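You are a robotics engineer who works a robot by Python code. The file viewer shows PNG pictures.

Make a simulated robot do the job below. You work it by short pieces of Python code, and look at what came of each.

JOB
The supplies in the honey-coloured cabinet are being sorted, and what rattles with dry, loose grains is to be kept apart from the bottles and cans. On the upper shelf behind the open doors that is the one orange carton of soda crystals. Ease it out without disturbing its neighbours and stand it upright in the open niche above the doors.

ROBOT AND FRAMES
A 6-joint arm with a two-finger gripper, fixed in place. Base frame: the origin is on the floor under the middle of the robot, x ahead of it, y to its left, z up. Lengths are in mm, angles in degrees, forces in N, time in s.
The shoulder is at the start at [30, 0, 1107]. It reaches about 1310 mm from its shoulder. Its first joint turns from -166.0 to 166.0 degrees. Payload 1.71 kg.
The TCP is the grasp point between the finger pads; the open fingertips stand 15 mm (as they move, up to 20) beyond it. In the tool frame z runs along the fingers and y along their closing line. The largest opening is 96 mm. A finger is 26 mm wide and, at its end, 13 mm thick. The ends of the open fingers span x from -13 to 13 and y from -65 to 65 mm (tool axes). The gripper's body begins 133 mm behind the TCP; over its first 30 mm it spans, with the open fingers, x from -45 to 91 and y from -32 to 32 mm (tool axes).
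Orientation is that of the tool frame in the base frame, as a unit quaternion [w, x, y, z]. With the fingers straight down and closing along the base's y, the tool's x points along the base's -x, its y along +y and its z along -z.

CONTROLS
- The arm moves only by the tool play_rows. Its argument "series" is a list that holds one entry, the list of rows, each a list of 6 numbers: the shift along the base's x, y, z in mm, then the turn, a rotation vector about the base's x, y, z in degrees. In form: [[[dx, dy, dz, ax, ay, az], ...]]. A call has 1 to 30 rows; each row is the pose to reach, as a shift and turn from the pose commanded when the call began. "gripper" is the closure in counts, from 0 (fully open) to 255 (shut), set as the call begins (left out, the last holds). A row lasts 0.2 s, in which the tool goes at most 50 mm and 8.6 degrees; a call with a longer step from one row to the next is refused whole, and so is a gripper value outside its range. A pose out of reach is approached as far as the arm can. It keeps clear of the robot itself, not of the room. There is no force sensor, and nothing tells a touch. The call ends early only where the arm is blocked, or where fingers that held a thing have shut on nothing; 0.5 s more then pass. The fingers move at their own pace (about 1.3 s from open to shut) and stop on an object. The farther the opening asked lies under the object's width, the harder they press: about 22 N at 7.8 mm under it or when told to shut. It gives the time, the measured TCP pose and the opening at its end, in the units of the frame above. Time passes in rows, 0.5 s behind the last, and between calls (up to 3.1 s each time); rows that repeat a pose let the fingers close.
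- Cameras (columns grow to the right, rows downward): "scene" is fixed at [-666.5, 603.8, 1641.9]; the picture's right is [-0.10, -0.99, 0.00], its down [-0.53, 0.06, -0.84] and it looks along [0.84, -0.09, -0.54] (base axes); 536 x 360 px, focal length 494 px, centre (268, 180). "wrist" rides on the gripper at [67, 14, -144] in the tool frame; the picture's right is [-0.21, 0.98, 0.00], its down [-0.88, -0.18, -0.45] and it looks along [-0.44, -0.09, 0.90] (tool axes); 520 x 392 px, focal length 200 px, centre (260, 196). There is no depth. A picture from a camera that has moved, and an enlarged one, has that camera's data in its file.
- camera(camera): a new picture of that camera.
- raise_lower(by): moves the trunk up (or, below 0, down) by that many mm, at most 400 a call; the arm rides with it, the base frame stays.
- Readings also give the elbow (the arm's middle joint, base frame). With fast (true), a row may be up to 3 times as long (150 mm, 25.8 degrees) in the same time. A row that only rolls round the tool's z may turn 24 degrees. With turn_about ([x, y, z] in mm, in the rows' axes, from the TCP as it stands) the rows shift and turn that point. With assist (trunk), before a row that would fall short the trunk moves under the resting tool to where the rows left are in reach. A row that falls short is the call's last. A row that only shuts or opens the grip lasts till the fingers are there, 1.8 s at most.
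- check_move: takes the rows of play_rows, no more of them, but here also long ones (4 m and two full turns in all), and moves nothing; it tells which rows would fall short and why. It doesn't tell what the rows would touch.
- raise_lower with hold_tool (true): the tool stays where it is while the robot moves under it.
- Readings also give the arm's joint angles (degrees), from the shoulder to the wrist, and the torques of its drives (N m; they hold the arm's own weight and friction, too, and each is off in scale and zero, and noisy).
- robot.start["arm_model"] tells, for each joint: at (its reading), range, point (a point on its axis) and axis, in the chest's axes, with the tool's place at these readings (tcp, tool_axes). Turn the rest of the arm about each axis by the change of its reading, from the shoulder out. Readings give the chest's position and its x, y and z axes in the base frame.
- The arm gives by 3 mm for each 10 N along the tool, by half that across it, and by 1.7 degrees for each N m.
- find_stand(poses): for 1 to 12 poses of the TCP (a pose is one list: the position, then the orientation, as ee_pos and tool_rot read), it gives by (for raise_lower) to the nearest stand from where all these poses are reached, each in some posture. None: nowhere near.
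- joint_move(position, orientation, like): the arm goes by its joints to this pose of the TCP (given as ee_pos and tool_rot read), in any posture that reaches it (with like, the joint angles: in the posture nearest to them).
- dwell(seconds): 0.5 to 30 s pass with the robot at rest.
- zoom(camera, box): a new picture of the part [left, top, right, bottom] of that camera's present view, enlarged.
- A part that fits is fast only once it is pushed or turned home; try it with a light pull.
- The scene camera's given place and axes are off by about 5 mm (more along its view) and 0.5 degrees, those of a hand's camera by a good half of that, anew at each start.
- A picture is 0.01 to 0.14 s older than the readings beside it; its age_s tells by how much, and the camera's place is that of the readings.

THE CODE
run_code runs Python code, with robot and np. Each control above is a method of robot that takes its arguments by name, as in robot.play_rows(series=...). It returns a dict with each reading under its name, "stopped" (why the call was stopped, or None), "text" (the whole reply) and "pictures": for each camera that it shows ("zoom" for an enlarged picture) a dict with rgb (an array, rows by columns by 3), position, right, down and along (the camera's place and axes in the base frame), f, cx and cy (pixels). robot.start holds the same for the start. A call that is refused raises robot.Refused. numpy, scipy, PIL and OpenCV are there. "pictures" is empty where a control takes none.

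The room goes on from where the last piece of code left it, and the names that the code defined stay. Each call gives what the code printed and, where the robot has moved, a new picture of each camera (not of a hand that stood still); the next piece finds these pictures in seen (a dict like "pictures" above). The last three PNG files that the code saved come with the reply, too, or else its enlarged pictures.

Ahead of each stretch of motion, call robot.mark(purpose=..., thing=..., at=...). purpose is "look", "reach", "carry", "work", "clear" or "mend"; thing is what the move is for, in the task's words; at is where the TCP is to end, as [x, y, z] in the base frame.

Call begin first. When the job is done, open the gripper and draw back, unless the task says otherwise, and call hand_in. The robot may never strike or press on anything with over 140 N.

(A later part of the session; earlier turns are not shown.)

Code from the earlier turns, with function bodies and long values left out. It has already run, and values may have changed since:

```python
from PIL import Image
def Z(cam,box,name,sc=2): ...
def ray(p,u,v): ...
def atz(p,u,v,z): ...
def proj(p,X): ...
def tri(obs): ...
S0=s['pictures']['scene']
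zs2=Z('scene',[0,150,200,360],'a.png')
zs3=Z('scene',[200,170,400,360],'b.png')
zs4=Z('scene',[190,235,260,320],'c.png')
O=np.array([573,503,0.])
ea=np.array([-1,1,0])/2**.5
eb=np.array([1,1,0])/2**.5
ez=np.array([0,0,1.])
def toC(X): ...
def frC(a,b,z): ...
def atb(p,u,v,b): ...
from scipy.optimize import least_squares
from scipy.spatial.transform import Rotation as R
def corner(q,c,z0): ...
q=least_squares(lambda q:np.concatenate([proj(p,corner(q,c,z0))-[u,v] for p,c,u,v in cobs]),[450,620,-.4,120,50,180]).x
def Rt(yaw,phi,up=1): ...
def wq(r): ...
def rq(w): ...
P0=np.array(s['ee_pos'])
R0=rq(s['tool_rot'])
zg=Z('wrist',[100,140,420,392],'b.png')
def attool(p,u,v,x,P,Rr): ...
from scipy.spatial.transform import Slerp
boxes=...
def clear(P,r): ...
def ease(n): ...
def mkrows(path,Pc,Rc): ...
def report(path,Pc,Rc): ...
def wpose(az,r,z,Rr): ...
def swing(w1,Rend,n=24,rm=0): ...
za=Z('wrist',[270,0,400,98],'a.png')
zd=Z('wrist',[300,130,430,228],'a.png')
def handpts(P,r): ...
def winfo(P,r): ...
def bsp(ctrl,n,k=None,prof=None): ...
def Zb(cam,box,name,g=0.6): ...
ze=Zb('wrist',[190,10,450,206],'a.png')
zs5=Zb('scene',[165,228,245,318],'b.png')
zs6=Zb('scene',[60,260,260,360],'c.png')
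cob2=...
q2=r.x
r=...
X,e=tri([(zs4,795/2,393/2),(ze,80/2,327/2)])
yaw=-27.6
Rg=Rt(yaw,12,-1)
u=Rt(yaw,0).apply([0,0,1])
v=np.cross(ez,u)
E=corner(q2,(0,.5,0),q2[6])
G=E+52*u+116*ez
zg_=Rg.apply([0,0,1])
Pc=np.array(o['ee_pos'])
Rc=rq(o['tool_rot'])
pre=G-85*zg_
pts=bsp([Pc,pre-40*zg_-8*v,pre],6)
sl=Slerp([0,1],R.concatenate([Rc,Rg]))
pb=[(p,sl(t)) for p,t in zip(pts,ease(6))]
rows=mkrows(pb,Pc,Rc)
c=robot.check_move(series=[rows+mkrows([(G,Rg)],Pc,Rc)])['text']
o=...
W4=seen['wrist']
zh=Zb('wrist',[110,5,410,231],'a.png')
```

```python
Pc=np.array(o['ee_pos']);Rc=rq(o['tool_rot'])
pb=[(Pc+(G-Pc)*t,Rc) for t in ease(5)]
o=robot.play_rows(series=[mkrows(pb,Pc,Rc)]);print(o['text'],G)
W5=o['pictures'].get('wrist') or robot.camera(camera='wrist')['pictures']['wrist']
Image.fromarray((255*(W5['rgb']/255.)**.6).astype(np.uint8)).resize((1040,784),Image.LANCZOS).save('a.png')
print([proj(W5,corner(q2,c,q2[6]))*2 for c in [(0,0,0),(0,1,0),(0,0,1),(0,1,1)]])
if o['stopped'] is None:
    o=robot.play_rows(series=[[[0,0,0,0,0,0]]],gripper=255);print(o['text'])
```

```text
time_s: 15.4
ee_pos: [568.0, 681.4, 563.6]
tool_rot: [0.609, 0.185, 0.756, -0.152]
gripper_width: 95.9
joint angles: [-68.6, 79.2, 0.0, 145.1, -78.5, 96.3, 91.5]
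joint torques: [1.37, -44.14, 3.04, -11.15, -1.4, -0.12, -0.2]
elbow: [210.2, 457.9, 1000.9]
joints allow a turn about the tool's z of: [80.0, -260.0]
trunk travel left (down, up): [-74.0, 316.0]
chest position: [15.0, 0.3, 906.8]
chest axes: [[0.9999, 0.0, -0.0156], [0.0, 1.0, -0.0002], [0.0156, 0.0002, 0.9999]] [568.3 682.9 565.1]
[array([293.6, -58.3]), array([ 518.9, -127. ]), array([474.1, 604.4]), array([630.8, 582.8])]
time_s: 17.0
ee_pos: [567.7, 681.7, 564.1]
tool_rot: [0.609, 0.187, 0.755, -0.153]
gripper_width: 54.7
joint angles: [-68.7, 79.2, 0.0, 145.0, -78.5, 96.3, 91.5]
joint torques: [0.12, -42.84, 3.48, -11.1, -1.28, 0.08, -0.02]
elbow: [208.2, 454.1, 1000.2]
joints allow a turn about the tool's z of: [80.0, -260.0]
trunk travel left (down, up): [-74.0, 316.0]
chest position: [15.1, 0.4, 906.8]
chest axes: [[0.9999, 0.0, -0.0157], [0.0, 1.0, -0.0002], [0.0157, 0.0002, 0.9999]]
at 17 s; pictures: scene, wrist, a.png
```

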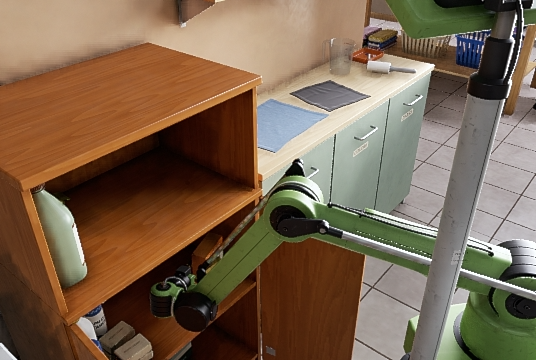

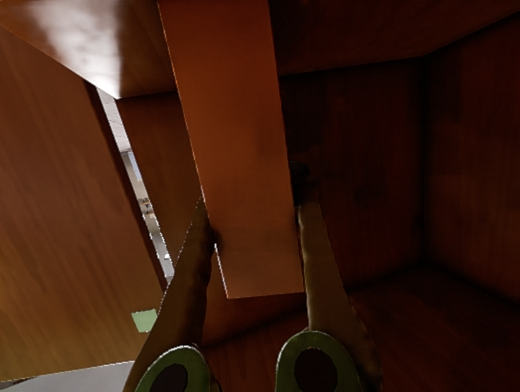

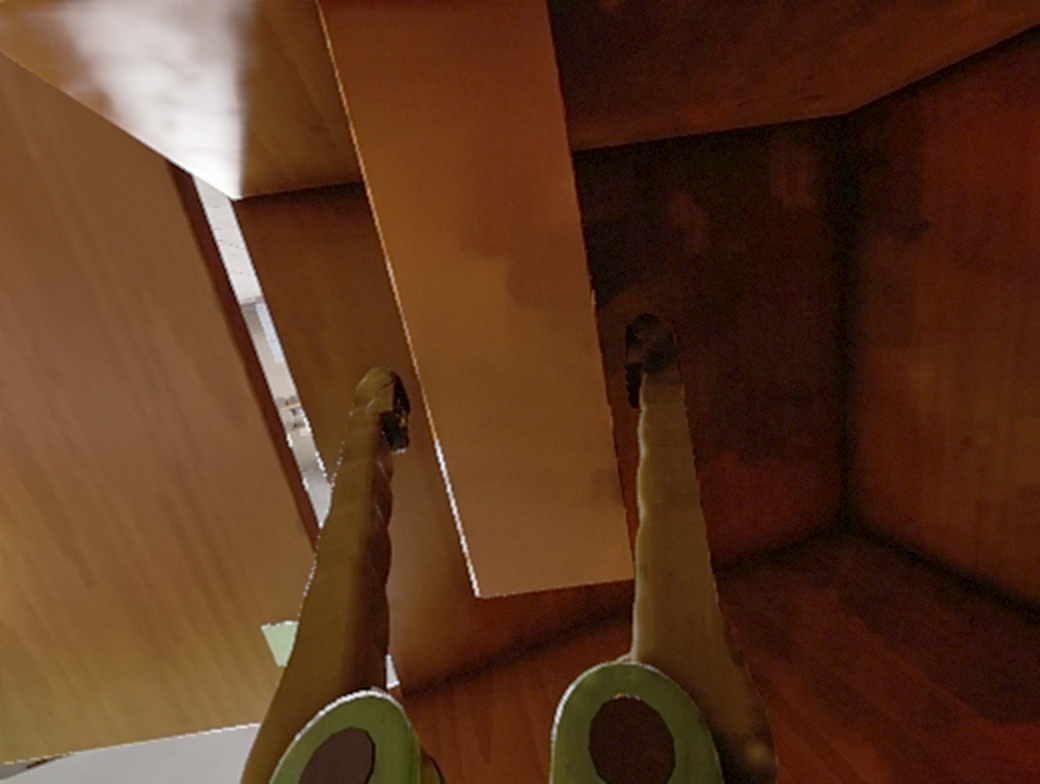

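```python
W6=seen['wrist']
zi=Zb('wrist',[150,140,380,313],'a.png',.5);zs8=Zb('scene',[165,225,245,300],'b.png',.5)
Pc=np.array(o['ee_pos']);Rc=rq(o['tool_rot'])
print([proj(zi,corner(q2,c,q2[6]))*2 for c in [(0,0,1),(0,1,1)]])
print([proj(zs8,corner(q2,c,q2[6]))*2 for c in [(0,0,1),(0,1,1),(1,0,1),(1,1,1)]])
```

```text
a.png 451.0 248.7 127.0 (392, 520, 3)
b.png 2373.8 570.4 -216.0 (360, 536, 3)
[array([392.4, 729.5]), array([745.6, 680.6])]
[array([513.5, 316.7]), array([383.2, 279.8]), array([679.7, 100.6]), array([555.2,  67.8])]
at 17 s; pictures: a.png, b.png
```

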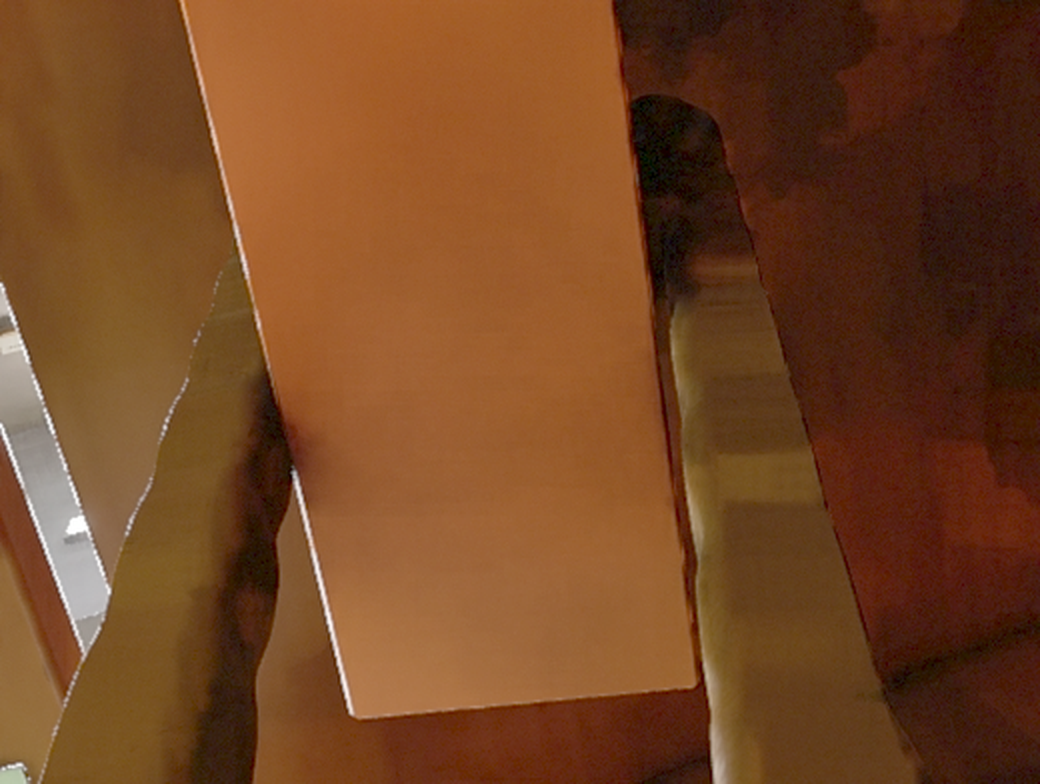

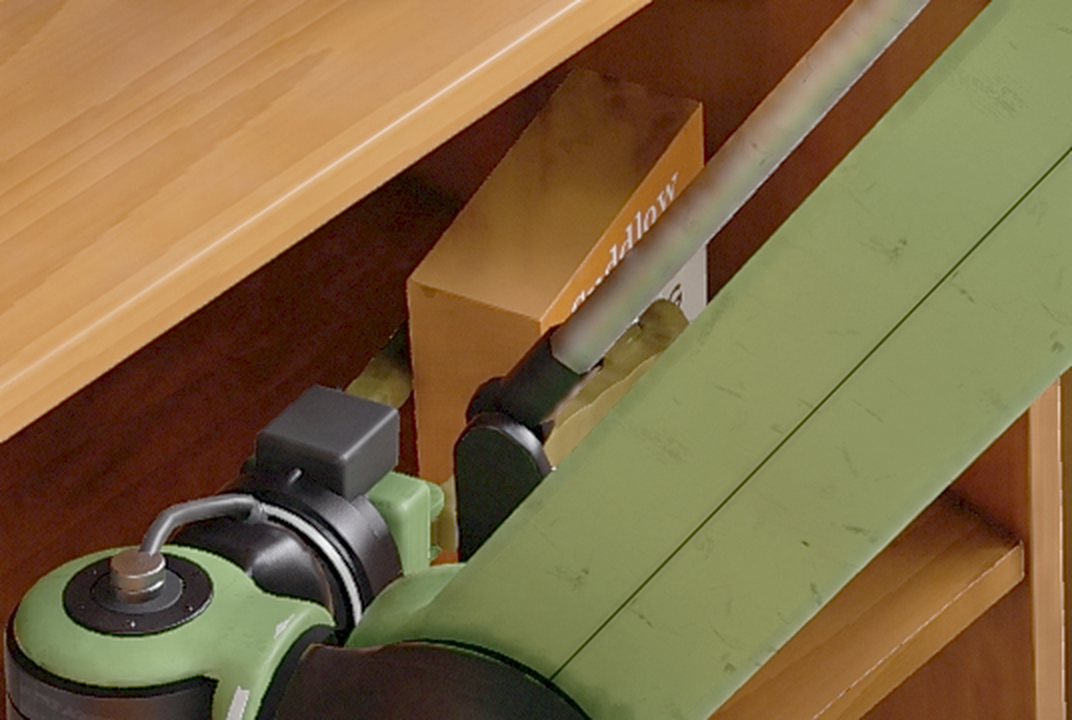

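```python
print('right in',[attool(zi,a/2,b/2,8,Pc,Rc) for a,b in [(670,320),(682,440),(697,560),(708,720)]])
print('right out',[attool(zi,a/2,b/2,12,Pc,Rc) for a,b in [(718,125),(760,280),(825,500),(872,660)]])
print('left in',[attool(zi,a/2,b/2,-5,Pc,Rc) for a,b in [(292,480),(276,560),(257,690)]])
print('left out',[attool(zi,a/2,b/2,12,Pc,Rc) for a,b in [(218,280),(185,380),(120,545),(60,720)]])
print('open right out',[attool(zg,a/2,b/2,12,P0,R0) for a,b in [(760,80),(778,200),(803,370),(828,500)]])
print('open left out',[attool(zg,a/2,b/2,12,P0,R0) for a,b in [(262,180),(243,260),(205,410),(165,570)]])
# carton pose in tool frame: 6-dof fit from both cameras
def cpts(x,c): return x[:3]+(R.from_rotvec(x[3:6])*R.from_euler('z',q2[2])).apply(np.array(c)*q2[3:6])
def linedist(p,A,B,pt):
    a,b=proj(p,A),proj(p,B);d=(b-a)/np.linalg.norm(b-a);w=np.array(pt)-a;return d[0]*w[1]-d[1]*w[0]
def f(x):
    r=[proj(zi,cpts(x,(0,0,1)))-[352/2,720/2],proj(zi,cpts(x,(0,1,1)))-[700/2,686/2]]
    r+=[(proj(zs8,cpts(x,c))-[a/2-1,b/2])*.5 for c,a,b in [((0,0,1),540,321),((0,1,1),408,280),((1,0,1),701,102),((1,1,1),577,68)]]
    r+=[[2*linedist(W6,cpts(x,(0,0,0)),cpts(x,(0,0,1)),(157,0)),2*linedist(W6,cpts(x,(0,1,0)),cpts(x,(0,1,1)),(269,0))]]
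    return np.concatenate(r)
r=least_squares(f,[*q2[:2],q2[6],0,0,0]);x=r.x;print(r.fun)
print('shift',[(x[:3]-corner(q2,(0,0,0),q2[6]))@k for k in (u,v,ez)],'rot',[np.degrees(x[3:6]@k) for k in (u,v,ez)])
print([Rc.inv().apply(cpts(x,c)-Pc) for c in [(0,0,.75),(0,1,.75),(.4,0,.7),(.4,1,.7)]])
```

```text
right in [array([  8. ,  23.2, -48.1]), array([  8. ,  20.4, -70.7]), array([  8. ,  18.8, -86.4]), array([   8. ,   16.6, -101. ])]
right out [array([12. , 41. ,  4.2]), array([ 12. ,  34.1, -49.3]), array([ 12. ,  29.8, -86. ]), array([  12. ,   28. , -101.1])]
left in [array([ -5. , -28.8, -49.7]), array([ -5. , -27.8, -64. ]), array([ -5. , -25.7, -81.8])]
left out [array([ 12. , -41.7, -19.8]), array([ 12. , -37.8, -48.1]), array([ 12. , -35.1, -77.1]), array([ 12. , -32.5, -96.3])]
open right out [array([12. , 58.1, -8.3]), array([ 12. ,  43.6, -59.1]), array([ 12. ,  33.8, -93.3]), array([  12. ,   30.1, -108.1])]
open left out [array([ 12. , -61.4,  -9.9]), array([ 12. , -50.3, -47.3]), array([ 12. , -39.4, -85. ]), array([  12. ,  -33.2, -106.3])]
[-0.1  0.3 -0.6 -0.4 -1.2 -0.5 -1.  -0.6 -0.3  0.5 -0.5 -0.4  0.   0. ]
shift [np.float64(1.2594855632235218), np.float64(1.1386331749422542), np.float64(-0.5020886480340891)] rot [np.float64(2.443314127418937), np.float64(0.23927104997072768), np.float64(0.05410206583501594)]
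[array([  1.1, -27.2, -51.1]), array([ -1. ,  20.7, -51.7]), array([ -0.6, -26.7,  -2.7]), array([-2.7, 21.2, -3.3])]
at 17 s; pictures: none, as the robot has not moved
```

```python
Pg,Rgm=Pc.copy(),Rc
hG=Pg[2]-q2[6];print(hG)
place=frC(200,130,825+hG)
robot.mark(purpose='carry',thing='orange carton of soda crystals',at=[float(k) for k in place])
pts=bsp([Pc,Pc+20*ez,Pc+24*ez-55*eb+3*ea],5)
pb=[(p,Rc) for p in pts];report(pb,Pc,Rc)
o=robot.play_rows(series=[mkrows(pb,Pc,Rc)]);print(o['text'])
zj=Zb('wrist',[150,140,380,313],'a.png',.5);zs9=Zb('scene',[165,215,285,325],'b.png',.6)
```

```text
115.01563318350168
[130.2 121.  570.5] [ 69.  860.1 626.6] (40, 'soap6') 6.7 0.0
[130.9 108.6 580.2] [ 69.3 849.1 636.3] (48, 'soap6') 15.8 0.0
[131.9  90.2 585.4] [ 69.9 832.8 641.5] (51, 'soap6') 19.1 0.0
[132.7  74.3 587.5] [ 70.4 818.8 643.6] (53, 'soap6') 16.0 0.0
[133.1  67.6 588.1] [ 70.7 812.9 644.2] (54, 'soap6') 6.7 0.0
time_s: 18.4
ee_pos: [526.1, 644.3, 588.5]
tool_rot: [0.608, 0.187, 0.756, -0.152]
gripper_width: 54.4
joint angles: [-70.5, 73.6, 0.0, 150.6, -78.4, 98.0, 91.9]
joint torques: [0.96, -42.82, 3.67, -10.4, -2.34, 0.09, -0.09]
elbow: [191.0, 450.1, 1045.0]
joints allow a turn about the tool's z of: [80.0, -260.0]
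trunk travel left (down, up): [-74.0, 316.0]
chest position: [15.2, 0.5, 906.8]
chest axes: [[0.9999, 0.0, -0.0157], [0.0, 1.0, -0.0003], [0.0157, 0.0003, 0.9999]]
a.png 451.0 248.7 127.0 (392, 520, 3)
b.png 1618.5 408.7 -114.5 (360, 536, 3)
at 18 s; pictures: scene, wrist, a.png, b.png
```

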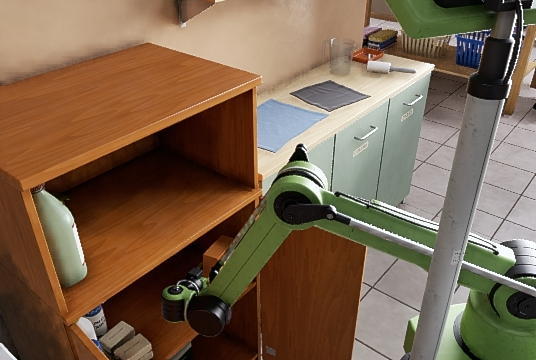

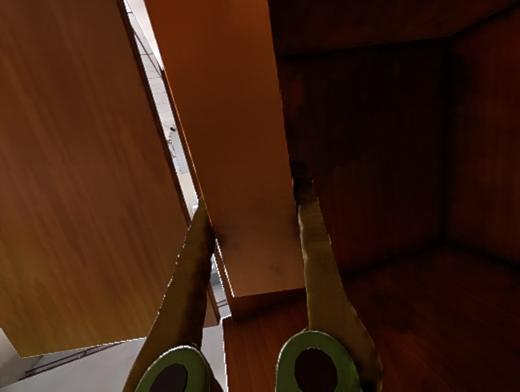

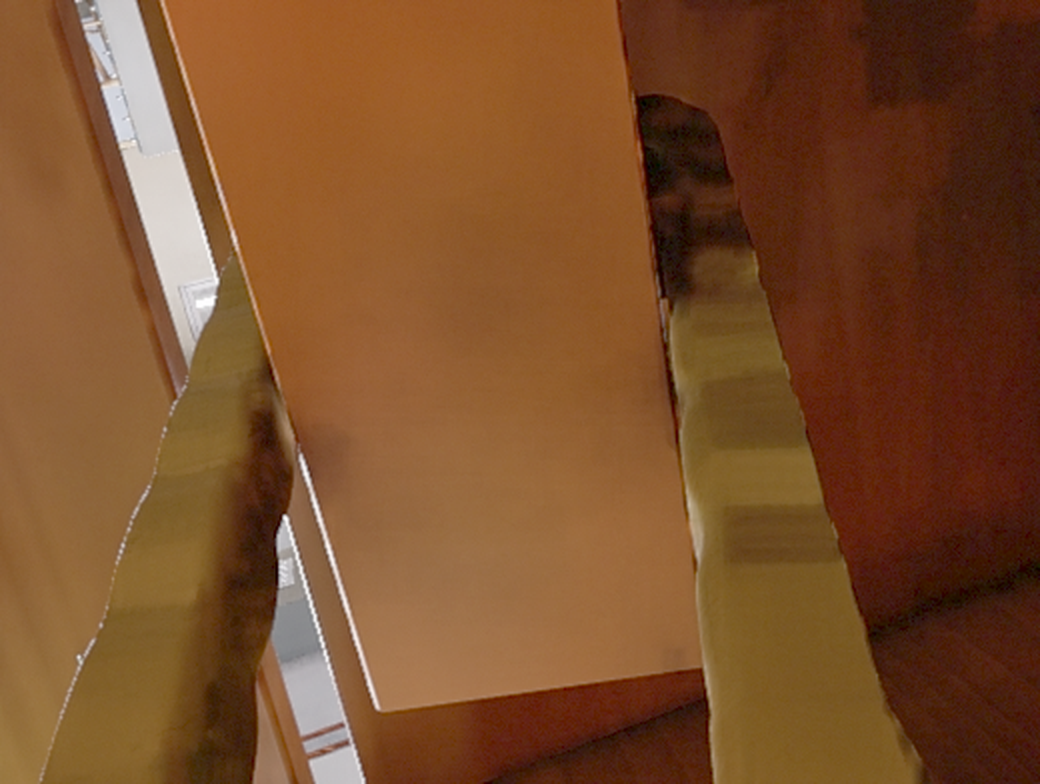

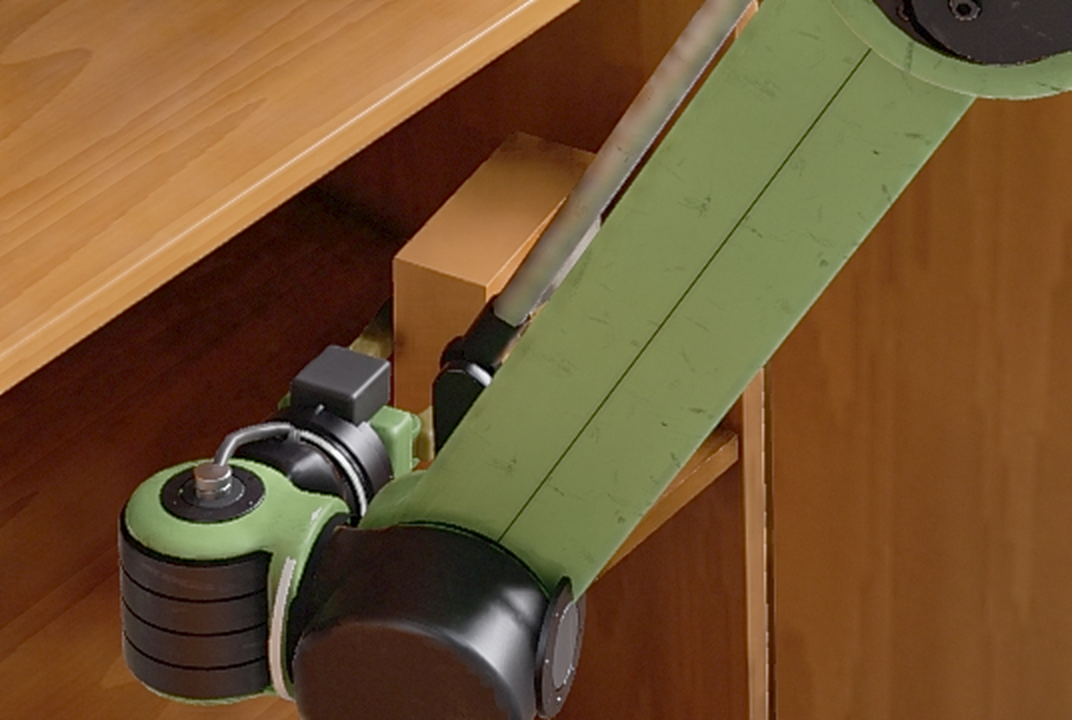

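```python
W7=seen['wrist']
zk=Zb('wrist',[110,0,330,166],'a.png',.5)
Pc=np.array(o['ee_pos']);Rc=rq(o['tool_rot'])
def f(x):
    r=[proj(zj,cpts(x,(0,0,1)))-[376/2,712/2],[linedist(zj,cpts(x,(0,0,1)),cpts(x,(0,1,1)),(700/2,668/2)),linedist(zj,cpts(x,(0,1,0)),cpts(x,(0,1,1)),(672/2,400/2))]]
    r+=[(proj(zs9,cpts(x,c))-[a/2-1,b/2])*.7 for c,a,b in [((0,0,1),486,285),((0,1,1),394,259),((1,1,1),516,131)]]
    r+=[[2*linedist(W7,cpts(x,(0,0,0)),cpts(x,(0,0,1)),(144,0)),2*linedist(W7,cpts(x,(0,1,0)),cpts(x,(0,1,1)),(267,0))]]
    return np.concatenate(r)
r=least_squares(f,x+np.r_[Pc-Pg,0,0,0]);x7=r.x;print(r.fun)
print('rot',[np.degrees(x7[3:6]@k) for k in (u,v,ez)])
print([toC(cpts(x7,c)) for c in [(0,0,0),(0,1,0),(1,0,0),(1,1,0)]])
print([Rc.inv().apply(cpts(x7,c)-Pc) for c in [(0,0,.75),(0,1,.75),(.4,0,.7),(.4,1,.7)]])
```

```text
a.png 471.1 354.5 462.8 (392, 520, 3)
[-0.3  0.5  0.8 -0.7 -1.4 -0.  -1.  -1.1 -1.2 -0.8 -0.1  0.4]
rot [np.float64(1.1068243848998498), np.float64(5.708756866055443), np.float64(-1.5165906360070385)]
[array([186.1,  26. , 477.4]), array([199. ,  72.2, 478.2]), array([ 72. ,  58. , 465.5]), array([ 84.8, 104.2, 466.3])]
[array([ -2.5, -25.9, -51.9]), array([ -3.7,  22. , -50.9]), array([  0.3, -26.9,  -3.7]), array([-0.9, 21. , -2.6])]
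at 18 s; pictures: a.png
```

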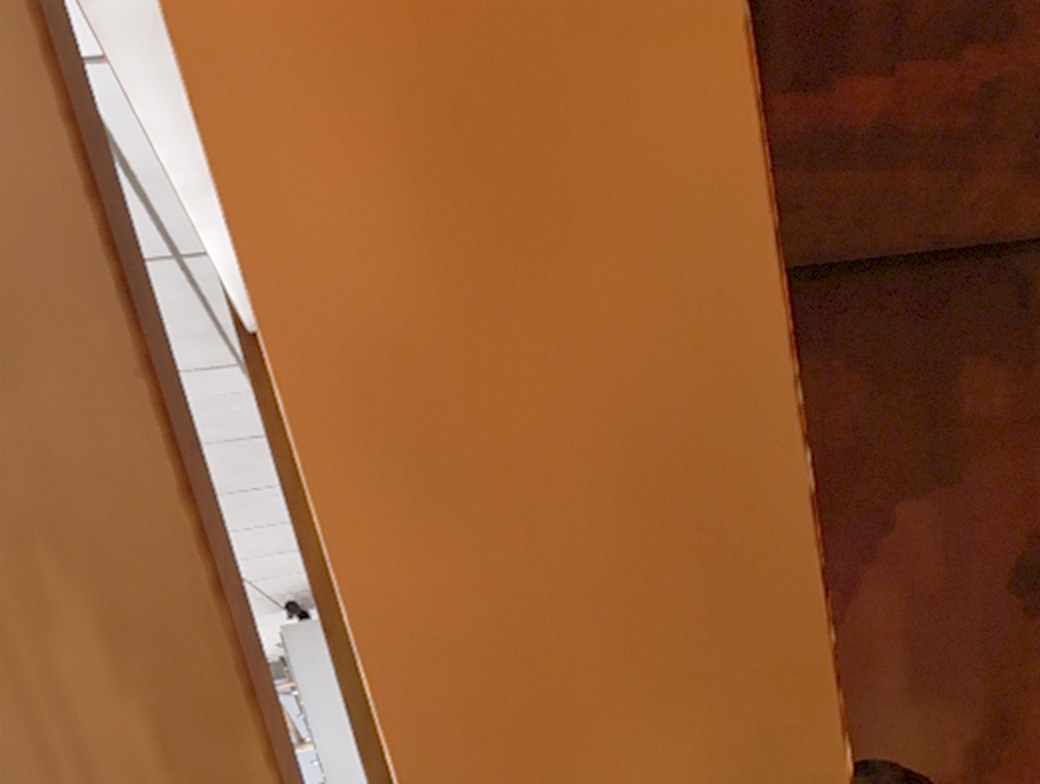

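```python
grid=[(i,j,k) for i in (0,.5,1) for j in (0,1) for k in np.linspace(0,1,9)]
ct=np.array([Rc.inv().apply(cpts(x7,c)-Pc) for c in grid])
boxes['slab']=([0,-15,800],[662,440,828]);boxes['shelf']=([15,5,430],[640,440,450]);boxes['top']=([0,-15,1140],[662,440,1180]);boxes['soap']=([430,10,450],[640,200,525])
def cclear(P,r,ct):
    best=(1e9,'')
    for X in P+r.apply(ct):
        c=toC(X)
        for n,(lo,hi) in boxes.items(): best=min(best,(round(np.linalg.norm(c-np.clip(c,lo,hi))),n))
    return best
ctrl=[[*Pc,0],[*frC(135,-90,600),0],[*frC(132,-112,740),0],[*frC(130,-112,960),0],[*frC(135,-85,1000),3],[*frC(165,85,990),35],[*frC(172,125,968),40]]
pts=bsp(ctrl,28)
pb=[(p[:3],R.from_euler('z',p[3],degrees=True)*Rc) for p in pts];report(pb,Pc,Rc)
print([cclear(*k,ct) for k in pb])
rows=mkrows(pb,Pc,Rc)
Pe,Re=pb[-1]
print(robot.check_move(series=[rows+mkrows([(Pe-28*ez,Re),(Pe-28*ez-Re.apply([0,0,150]),Re)],Pc,Rc)])['text'])
```

```text
[133.1  64.  588.7] [ 70.8 809.3 645.6] (52, 'soap6') 2.7 0.0
[133.2  56.2 589.4] [ 71.  802.3 646.3] (54, 'soap6') 7.9 0.0
[133.3  43.6 590.7] [ 71.4 791.  647.6] (59, 'soap6') 12.7 0.0
[133.5  26.7 593.2] [ 72.  776.  650.1] (67, 'soap6') 17.0 0.0
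[133.7   6.1 597.3] [ 72.7 757.8 654.2] (76, 'slab6') 21.0 0.0
[133.9 -17.5 604.1] [ 73.6 737.1 661. ] (80, 'slab6') 24.6 0.0
[134.  -42.9 615.3] [ 74.6 714.9 672.2] (85, 'slab6') 27.8 0.0
[134.  -67.7 633. ] [ 75.6 693.4 689.9] (90, 'slab6') 30.5 0.0
[133.7 -87.7 659.1] [ 76.4 676.1 715.9] (91, 'slab6') 32.8 0.0
[133.2 -99.8 691.7] [ 76.9 665.6 748.6] (89, 'slab6') 34.8 0.0
[ 132.6 -105.3  727.8] [ 77.1 660.6 784.7] (68, 'slab1') 36.5 0.0
[ 132.1 -108.1  765.4] [ 77.2 657.9 822.3] (39, 'slab1') 37.7 0.0
[ 131.6 -109.9  803.9] [ 77.3 656.1 860.8] (26, 'slab1') 38.5 0.0
[ 131.2 -110.7  842.8] [ 77.3 655.  899.7] (29, 'slab1') 38.9 0.0
[ 131.  -110.4  881.8] [ 77.3 654.8 938.7] (52, 'slab1') 38.9 0.1
[ 131.1 -108.4  920.2] [ 77.2 655.4 977.1] (84, 'slab1') 38.5 0.2
[ 131.9 -102.7  957.4] [  77.1  657.7 1014.3] (115, 'sideR1') 37.7 0.7
[135.8 -80.  984. ] [  76.6  663.1 1040.9] (109, 'top6') 35.2 3.6
[141.8 -46.4 990.9] [  75.8  668.2 1047.8] (93, 'top7') 34.8 5.9
[147.5 -13.9 992.2] [  74.8  672.3 1049.1] (77, 'top7') 32.9 5.9
[152.8  16.1 991.3] [  73.7  676.5 1048.2] (64, 'top7') 30.6 5.5
[157.6  43.4 989. ] [  72.5  681.3 1045.9] (53, 'top7') 27.8 4.9
[161.9  67.4 985.7] [  71.4  686.7 1042.5] (47, 'top7') 24.6 4.2
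[165.4  87.7 981.5] [  70.4  692.5 1038.4] (46, 'top7') 21.0 3.4
[168.3 103.9 976.9] [  69.6  698.  1033.8] (48, 'top7') 17.0 2.6
[170.3 115.6 972.5] [  69.1  702.8 1029.4] (51, 'top7') 12.7 1.7
[171.6 122.6 969.3] [  68.7  706.1 1026.2] (54, 'top7') 7.9 1.0
[172. 125. 968.] [  68.6  707.3 1024.9] (56, 'top7') 2.7 0.3
[(16, 'shelf'), (16, 'shelf'), (18, 'shelf'), (20, 'shelf'), (25, 'shelf'), (32, 'shelf'), (44, 'shelf'), (55, 'sideR'), (67, 'sideR'), (76, 'sideR'), (58, 'slab'), (54, 'slab'), (56, 'slab'), (57, 'slab'), (57, 'slab'), (55, 'slab'), (50, 'slab'), (41, 'slab'), (41, 'slab'), (41, 'slab'), (40, 'slab'), (38, 'slab'), (35, 'slab'), (30, 'slab'), (26, 'slab'), (22, 'slab'), (18, 'slab'), (17, 'slab')]
every row is in reach
at 18 s; pictures: scene, wrist
```

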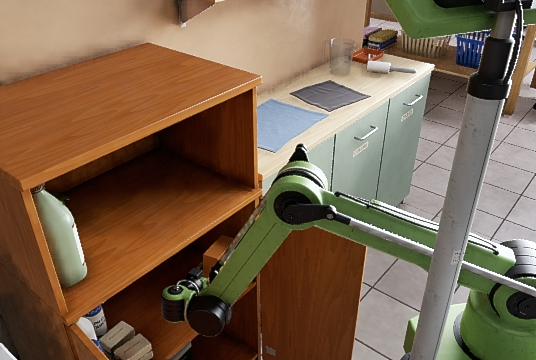

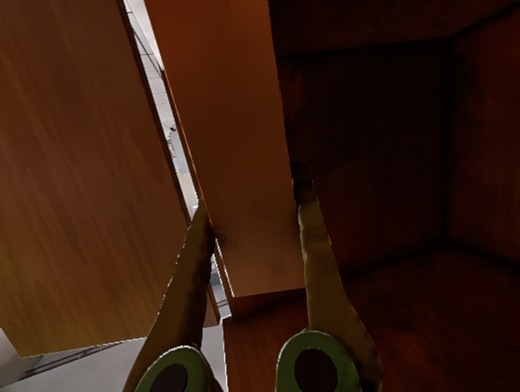

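```python
ctrl[-1]=[*frC(172,125,974),40]
pts=bsp(ctrl,28)
pb=[(p[:3],R.from_euler('z',p[3],degrees=True)*Rc) for p in pts]
o=robot.play_rows(series=[mkrows(pb,Pc,Rc)]);print(o['text'],pb[-1][0])
Pc=np.array(o['ee_pos']);Rc=rq(o['tool_rot'])
cc=proj(S0,Pc-30*ez);print(cc)
zl=Zb('wrist',[150,140,380,313],'a.png',.6);zs10=Zb('scene',[int(cc[0]-60),int(cc[1]-50),int(cc[0]+60),int(cc[1]+50)],'b.png',.6);zm=Zb('wrist',[110,0,330,166],'c.png',.6)
```

```text
time_s: 24.5
ee_pos: [541.9, 713.1, 974.7]
tool_rot: [0.626, -0.081, 0.773, 0.066]
gripper_width: 54.4
joint angles: [-68.9, 31.3, 0.0, 130.8, -76.7, 57.6, 82.7]
joint torques: [1.74, -30.86, 4.3, -16.51, -1.91, -0.5, -0.21]
elbow: [122.7, 243.8, 1334.3]
joints allow a turn about the tool's z of: [90.0, -250.0]
trunk travel left (down, up): [-74.0, 316.0]
chest position: [15.2, 0.4, 906.8]
chest axes: [[0.9999, 0.0, -0.0157], [0.0, 1.0, -0.0002], [0.0157, 0.0002, 0.9999]] [539.8 713.  974. ]
[184.6 161.9]
a.png 451.0 248.7 127.0 (392, 520, 3)
b.png 1780.4 570.4 248.4 (360, 536, 3)
c.png 471.1 354.5 462.8 (392, 520, 3)
at 24 s; pictures: scene, wrist, a.png, b.png, c.png
```

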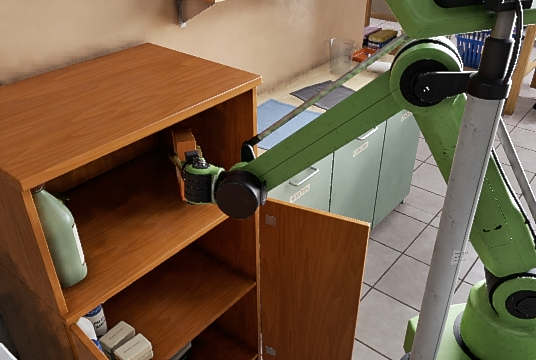

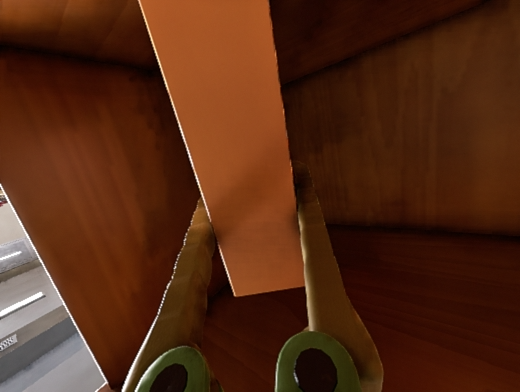

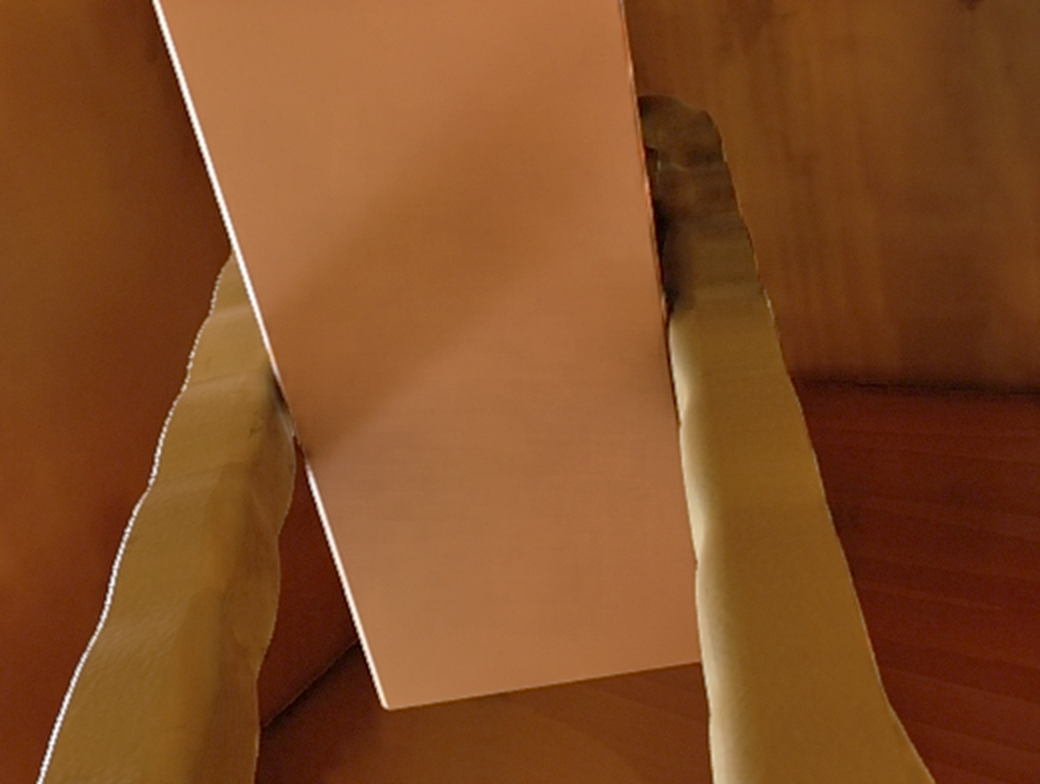

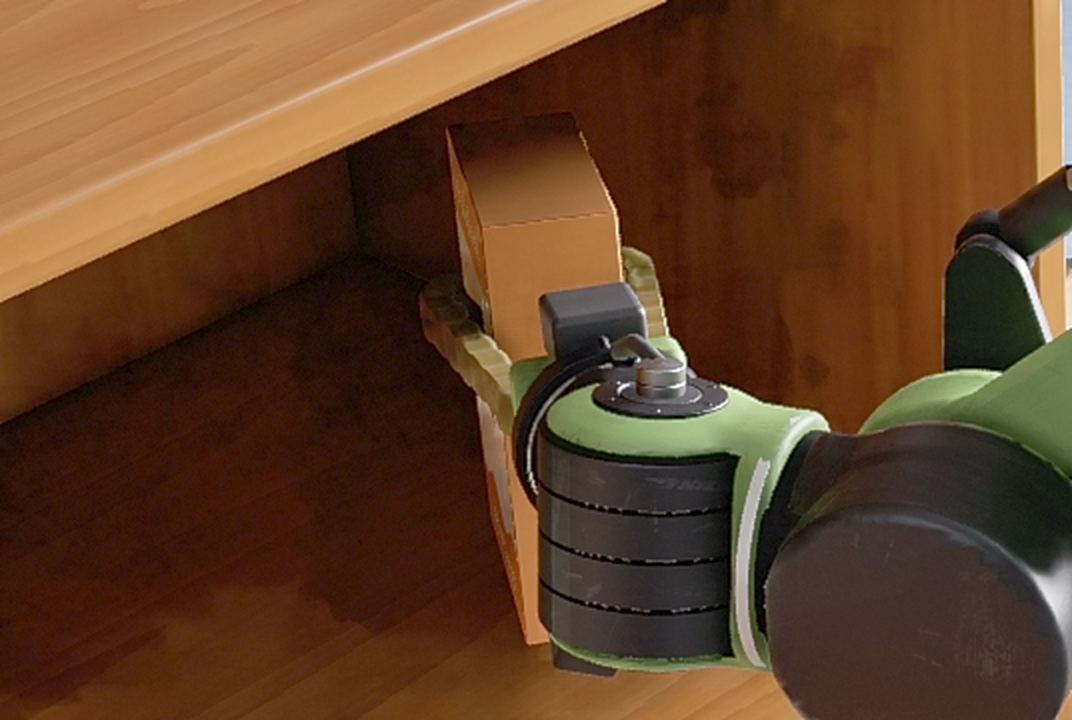

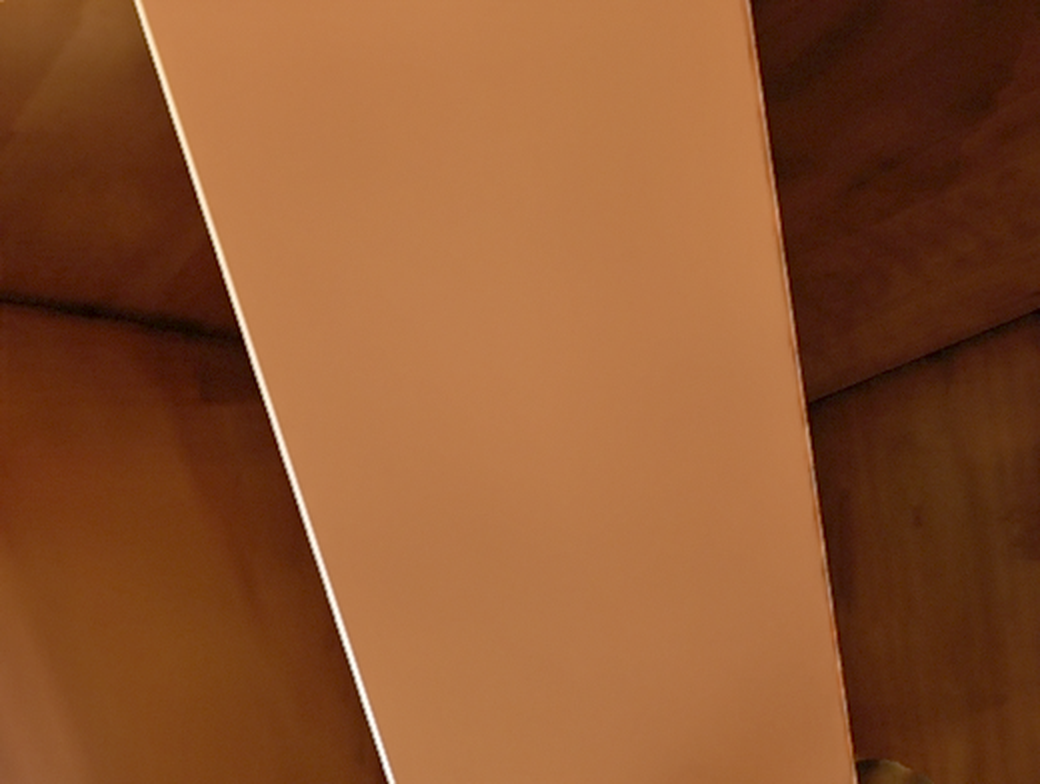

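```python
W8=seen['wrist']
Rz=R.from_euler('z',40,degrees=True)
def cp(x,c): return x[:3]+(R.from_rotvec(x[3:6])*Rz*R.from_euler('z',q2[2])).apply(np.array(c)*q2[3:6])
u2=Rz.apply(u);v2=Rz.apply(v)
def f(x):
    L=lambda p,c1,c2,a,b:linedist(p,cp(x,c1),cp(x,c2),(a/2,b/2))
    r=[proj(zl,cp(x,(0,0,1)))-[383/2,709/2],[L(zl,(0,0,1),(0,1,1),700,661),L(zl,(0,1,0),(0,1,1),676,400),L(zm,(0,0,0),(0,0,1),133,0),L(zm,(0,1,0),(0,1,1),750,0)]]
    r+=[(proj(zs10,cp(x,c))-[a/2,b/2]-x[6:8]) for c,a,b in [((0,0,1),614,211),((0,1,1),482,227),((1,1,1),446,126),((1,0,1),572,112),((0,1,0),526,644)]]
    r+=[x[6:8]*.1]
    return np.concatenate(r)
r=least_squares(f,np.r_[Pc+Rc.apply(ct[0]),0,0,0,0,0]);x8=r.x;print(r.fun,x8[6:])
print('rot',[np.degrees(x8[3:6]@k) for k in (u2,v2,ez)])
print([toC(cp(x8,c)) for c in [(0,0,0),(0,1,0),(1,0,0),(1,1,0)]])
# niche floor: right wall/floor line seen from W1 (za) and W8
def plane(p,a,b):
    o_,d1=ray(p,*a);_,d2=ray(p,*b);n=np.cross(d1,d2);n/=np.linalg.norm(n);return n,n@o_
def ata(p,uu,vv,a):
    o_,d=ray(p,uu,vv); return o_+d*(a-(o_-O)@ea)/(d@ea)
for a in (12,17,22):
    print(a,'floor',toC(ata(W8,0,45,a)),toC(ata(zm,0,298/2,a)),toC(ata(zm,230/2,340/2,a)),'|',toC(ata(za,500/2,165/2,a)),toC(ata(za,1040/2,122/2,a)),'| scene',toC(ata(zs10,360/2,255/2,a)),toC(ata(zs3,363/2,72/2,a)))
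    print('   shelf',toC(ata(ze,80/2,327/2,a)),toC(ata(zh,150/2,319/2,a)),toC(ata(zh,970/2,203/2,a)),'under',toC(ata(zd,357/2,273/2,a)))
for b in (425,435,445): print(b,toC(atb(zm,810/2,403/2,b)),toC(atb(zm,1040/2,310/2,b)),toC(atb(zs10,0,423/2,b)))
```

```text
[-0.1  0.3  0.2  0.   0.   0.1 -0.   0.6  0.   0.3  0.8  0.7 -1.   0.9
  0.2 -2.5 -0.   0. ] [-0.4  0.3]
rot [np.float64(0.990330682868359), np.float64(7.785408748447795), np.float64(-1.9223864450205148)]
[array([188.8,  55.2, 865.5]), array([228.2,  82.6, 866.2]), array([121.6, 152.2, 849.3]), array([161. , 179.6, 850. ])]
12 floor [ 12.   43.3 823.7] [ 12.  119.2 823.4] [ 12.  173.7 824.3] | [ 12.   11.6 820. ] [ 12.  119.7 819.7] | scene [ 12.  440.9 818.8] [ 12.    8.5 821.9]
   shelf [ 12.   10.3 446.3] [ 12.    9.6 446.6] [ 12.  441.9 446.1] under [ 12.    5.8 802.5]
17 floor [ 17.   42.6 826. ] [ 17.  116.9 825.7] [ 17.  170.3 826.5] | [ 17.    7.7 822.6] [ 17.  113.7 822.3] | scene [ 17.  434.3 823.2] [ 17.    4.1 826.3]
   shelf [ 17.    9.8 447.7] [ 17.   10.4 448. ] [ 17.  436.6 447.6] under [ 17.    2.  801.5]
22 floor [ 22.   41.8 828.3] [ 22.  114.6 828. ] [ 22.  167.  828.8] | [ 22.    3.9 825.2] [ 22.  107.7 824.9] | scene [ 22.  427.6 827.6] [ 22.   -0.2 830.7]
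   shelf [ 22.    9.2 449.1] [ 22.   11.2 449.5] [ 22.  431.2 449. ] under [ 22.   -1.8 800.4]
425 [ 52. 425. 828.] [154.5 425.  828.3] [227.4 425.  831.6]
435 [ 46.9 435.  825.4] [151.8 435.  825.7] [221.6 435.  825. ]
445 [ 41.8 445.  822.7] [149.1 445.  823. ] [215.7 445.  818.5]
at 24 s; pictures: none, as the robot has not moved
```

```python
dR=R.from_rotvec(np.radians(-7.5)*v2+np.radians(-0.9)*u2)
bot=np.array([dR.apply(cp(x8,c)-Pc) for c in [(0,0,0),(0,1,0),(1,0,0),(1,1,0)]]);print(bot)
Pt=Pc.copy();Pt[2]=824.5-bot[:,2].mean();print(Pt,toC(Pt))
robot.mark(purpose='carry',thing='orange carton of soda crystals',at=[float(k) for k in Pt])
tz=[.15,.42,.68,.86,.96,1];tr=[.2,.55,.85,1,1,1]
pb=[(Pc+(Pt-Pc)*a,R.from_rotvec(dR.as_rotvec()*b)*Rc) for a,b in zip(tz,tr)];report(pb,Pc,Rc)
o=robot.play_rows(series=[mkrows(pb,Pc,Rc)]);print(o['text'])
P8,R8=Pc,Rc
Pc=np.array(o['ee_pos']);Rc=rq(o['tool_rot'])
zl2=Zb('wrist',[150,140,380,313],'a.png',.6);zs11=Zb('scene',[130,120,250,220],'b.png',.6);zm2=Zb('wrist',[110,0,330,166],'c.png',.6)
```

```text
[[ -48.5  -36.1 -117. ]
 [ -57.    11.1 -116.9]
 [  68.7  -14.9 -117.6]
 [  60.2   32.3 -117.4]]
[541.9 713.1 941.7] [170.6 126.6 941.7]
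[170.6 126.6 969.8] [  68.6  707.6 1018.2] (59, 'top7') 4.9 1.5
[170.6 126.6 960.9] [ 68.8 706.7 997.2] (55, 'slab5') 8.9 2.6
[170.6 126.6 952.3] [ 68.8 706.2 978.3] (40, 'slab5') 8.6 2.3
[170.6 126.6 946.3] [ 68.9 705.9 967.2] (31, 'slab5') 5.9 1.1
[170.6 126.6 943.1] [ 68.9 705.9 963.9] (28, 'slab5') 3.3 0.0
[170.6 126.6 941.7] [ 68.9 705.9 962.5] (26, 'slab5') 1.3 0.0
time_s: 26.0
ee_pos: [541.3, 711.6, 942.5]
tool_rot: [0.677, -0.085, 0.728, 0.068]
gripper_width: 54.4
joint angles: [-69.2, 36.5, 0.0, 138.1, -85.8, 57.1, 86.6]
joint torques: [0.99, -33.43, 2.3, -13.44, -1.68, -0.07, -0.3]
elbow: [135.2, 278.7, 1309.1]
joints allow a turn about the tool's z of: [80.0, -250.0]
trunk travel left (down, up): [-74.0, 316.0]
chest position: [15.1, 0.5, 906.8]
chest axes: [[0.9999, 0.0, -0.0156], [0.0, 1.0, -0.0003], [0.0156, 0.0003, 0.9999]]
a.png 451.0 248.7 127.0 (392, 520, 3)
b.png 1780.4 548.8 216.0 (360, 536, 3)
c.png 471.1 354.5 462.8 (392, 520, 3)
at 26 s; pictures: scene, wrist, a.png, b.png, c.png
```

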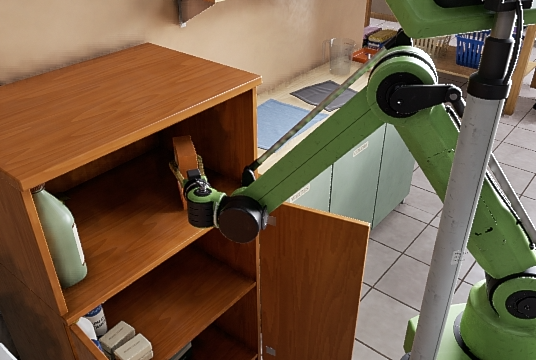

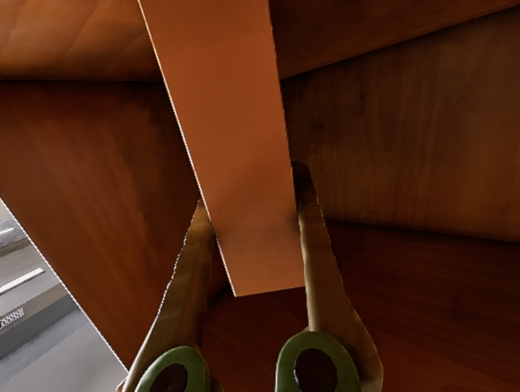

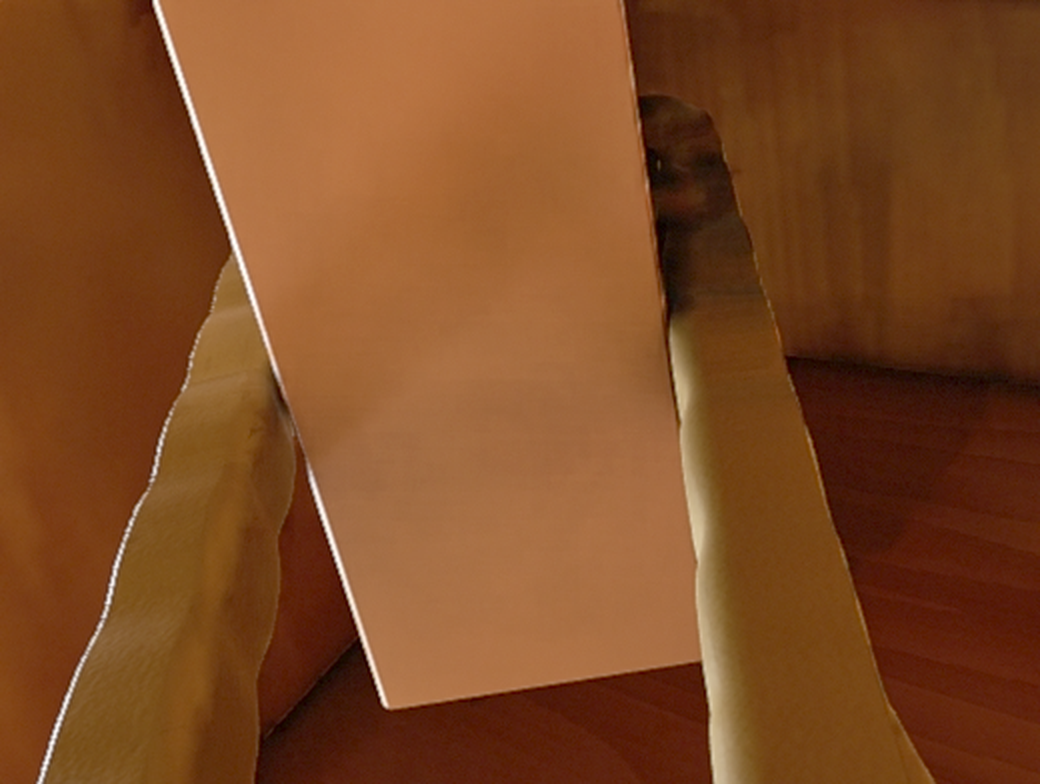

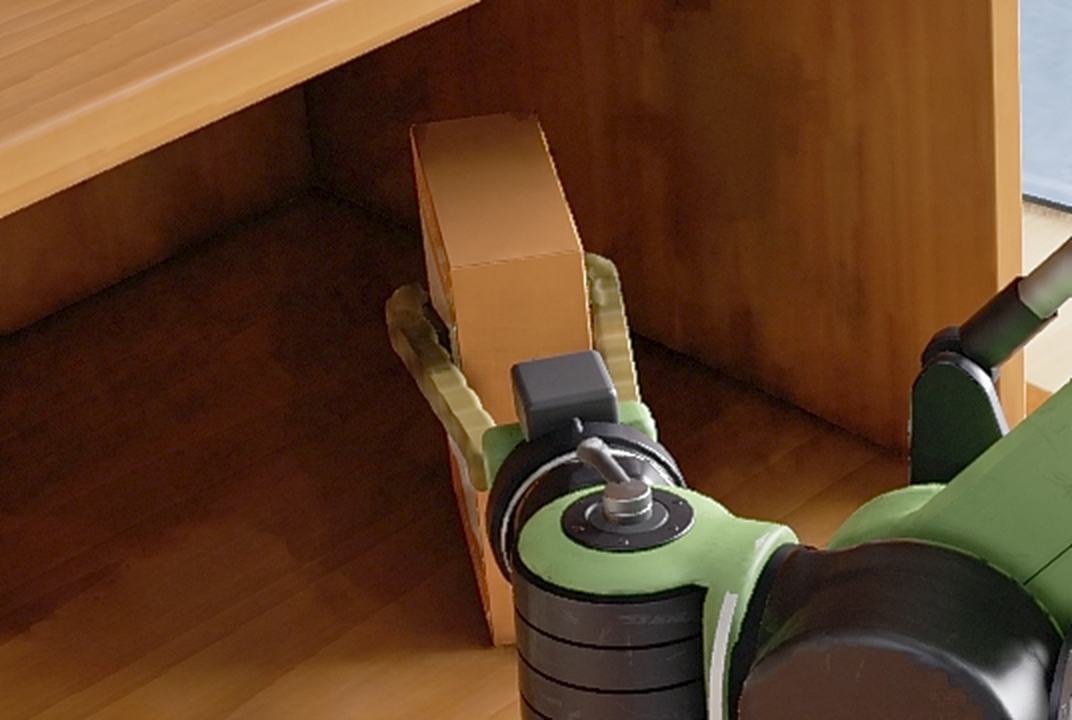

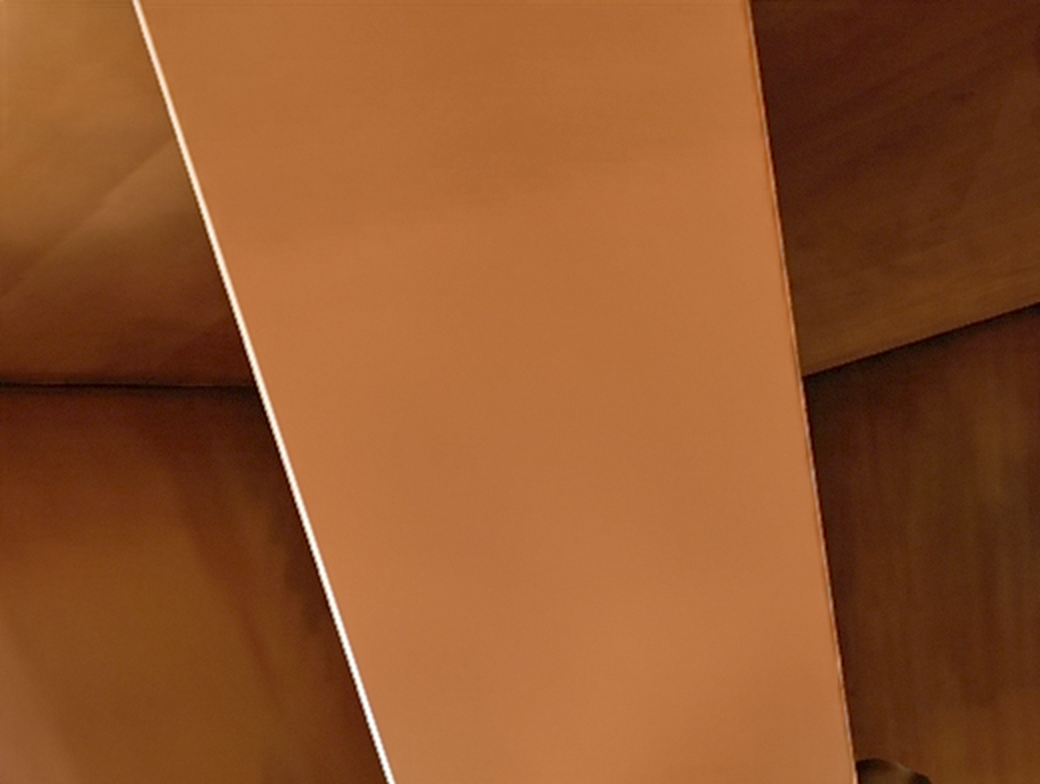

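```python
for a in (12,17,22):
    print(a,toC(ata(zm2,0,384/2,a)),toC(ata(zm2,245/2,385/2,a)),toC(ata(seen['wrist'],0,80.5,a)))
for b in (425,435,445): print(b,toC(atb(zm2,806/2,376/2,b)),toC(atb(zm2,1040/2,302/2,b)))
print([toC(Pc+(Rc*R8.inv()).apply(cp(x8,c)-P8)) for c in [(0,0,0),(0,1,0),(1,0,0),(1,1,0)]])
Zb('scene',[165,185,205,222],'a.png',.7);
```

```text
12 [ 12.  119.5 823.8] [ 12.  178.6 823.3] [ 12.   43.9 824.1]
17 [ 17.  117.2 825. ] [ 17.  175.2 824.5] [ 17.   43.2 825.3]
22 [ 22.  114.9 826.2] [ 22.  171.7 825.8] [ 22.   42.4 826.5]
425 [ 48.5 425.  825.9] [148.3 425.  825.5]
435 [ 43.4 435.  824.5] [145.5 435.  824.1]
445 [ 38.3 445.  823.1] [142.8 445.  822.7]
[array([177.7,  65.5, 825.3]), array([217.3,  92.5, 825.4]), array([110.7, 164. , 825.2]), array([150.3, 190.9, 825.3])]
a.png 4811.8 1075.6 -48.6 (360, 536, 3)
at 26 s; pictures: a.png
```

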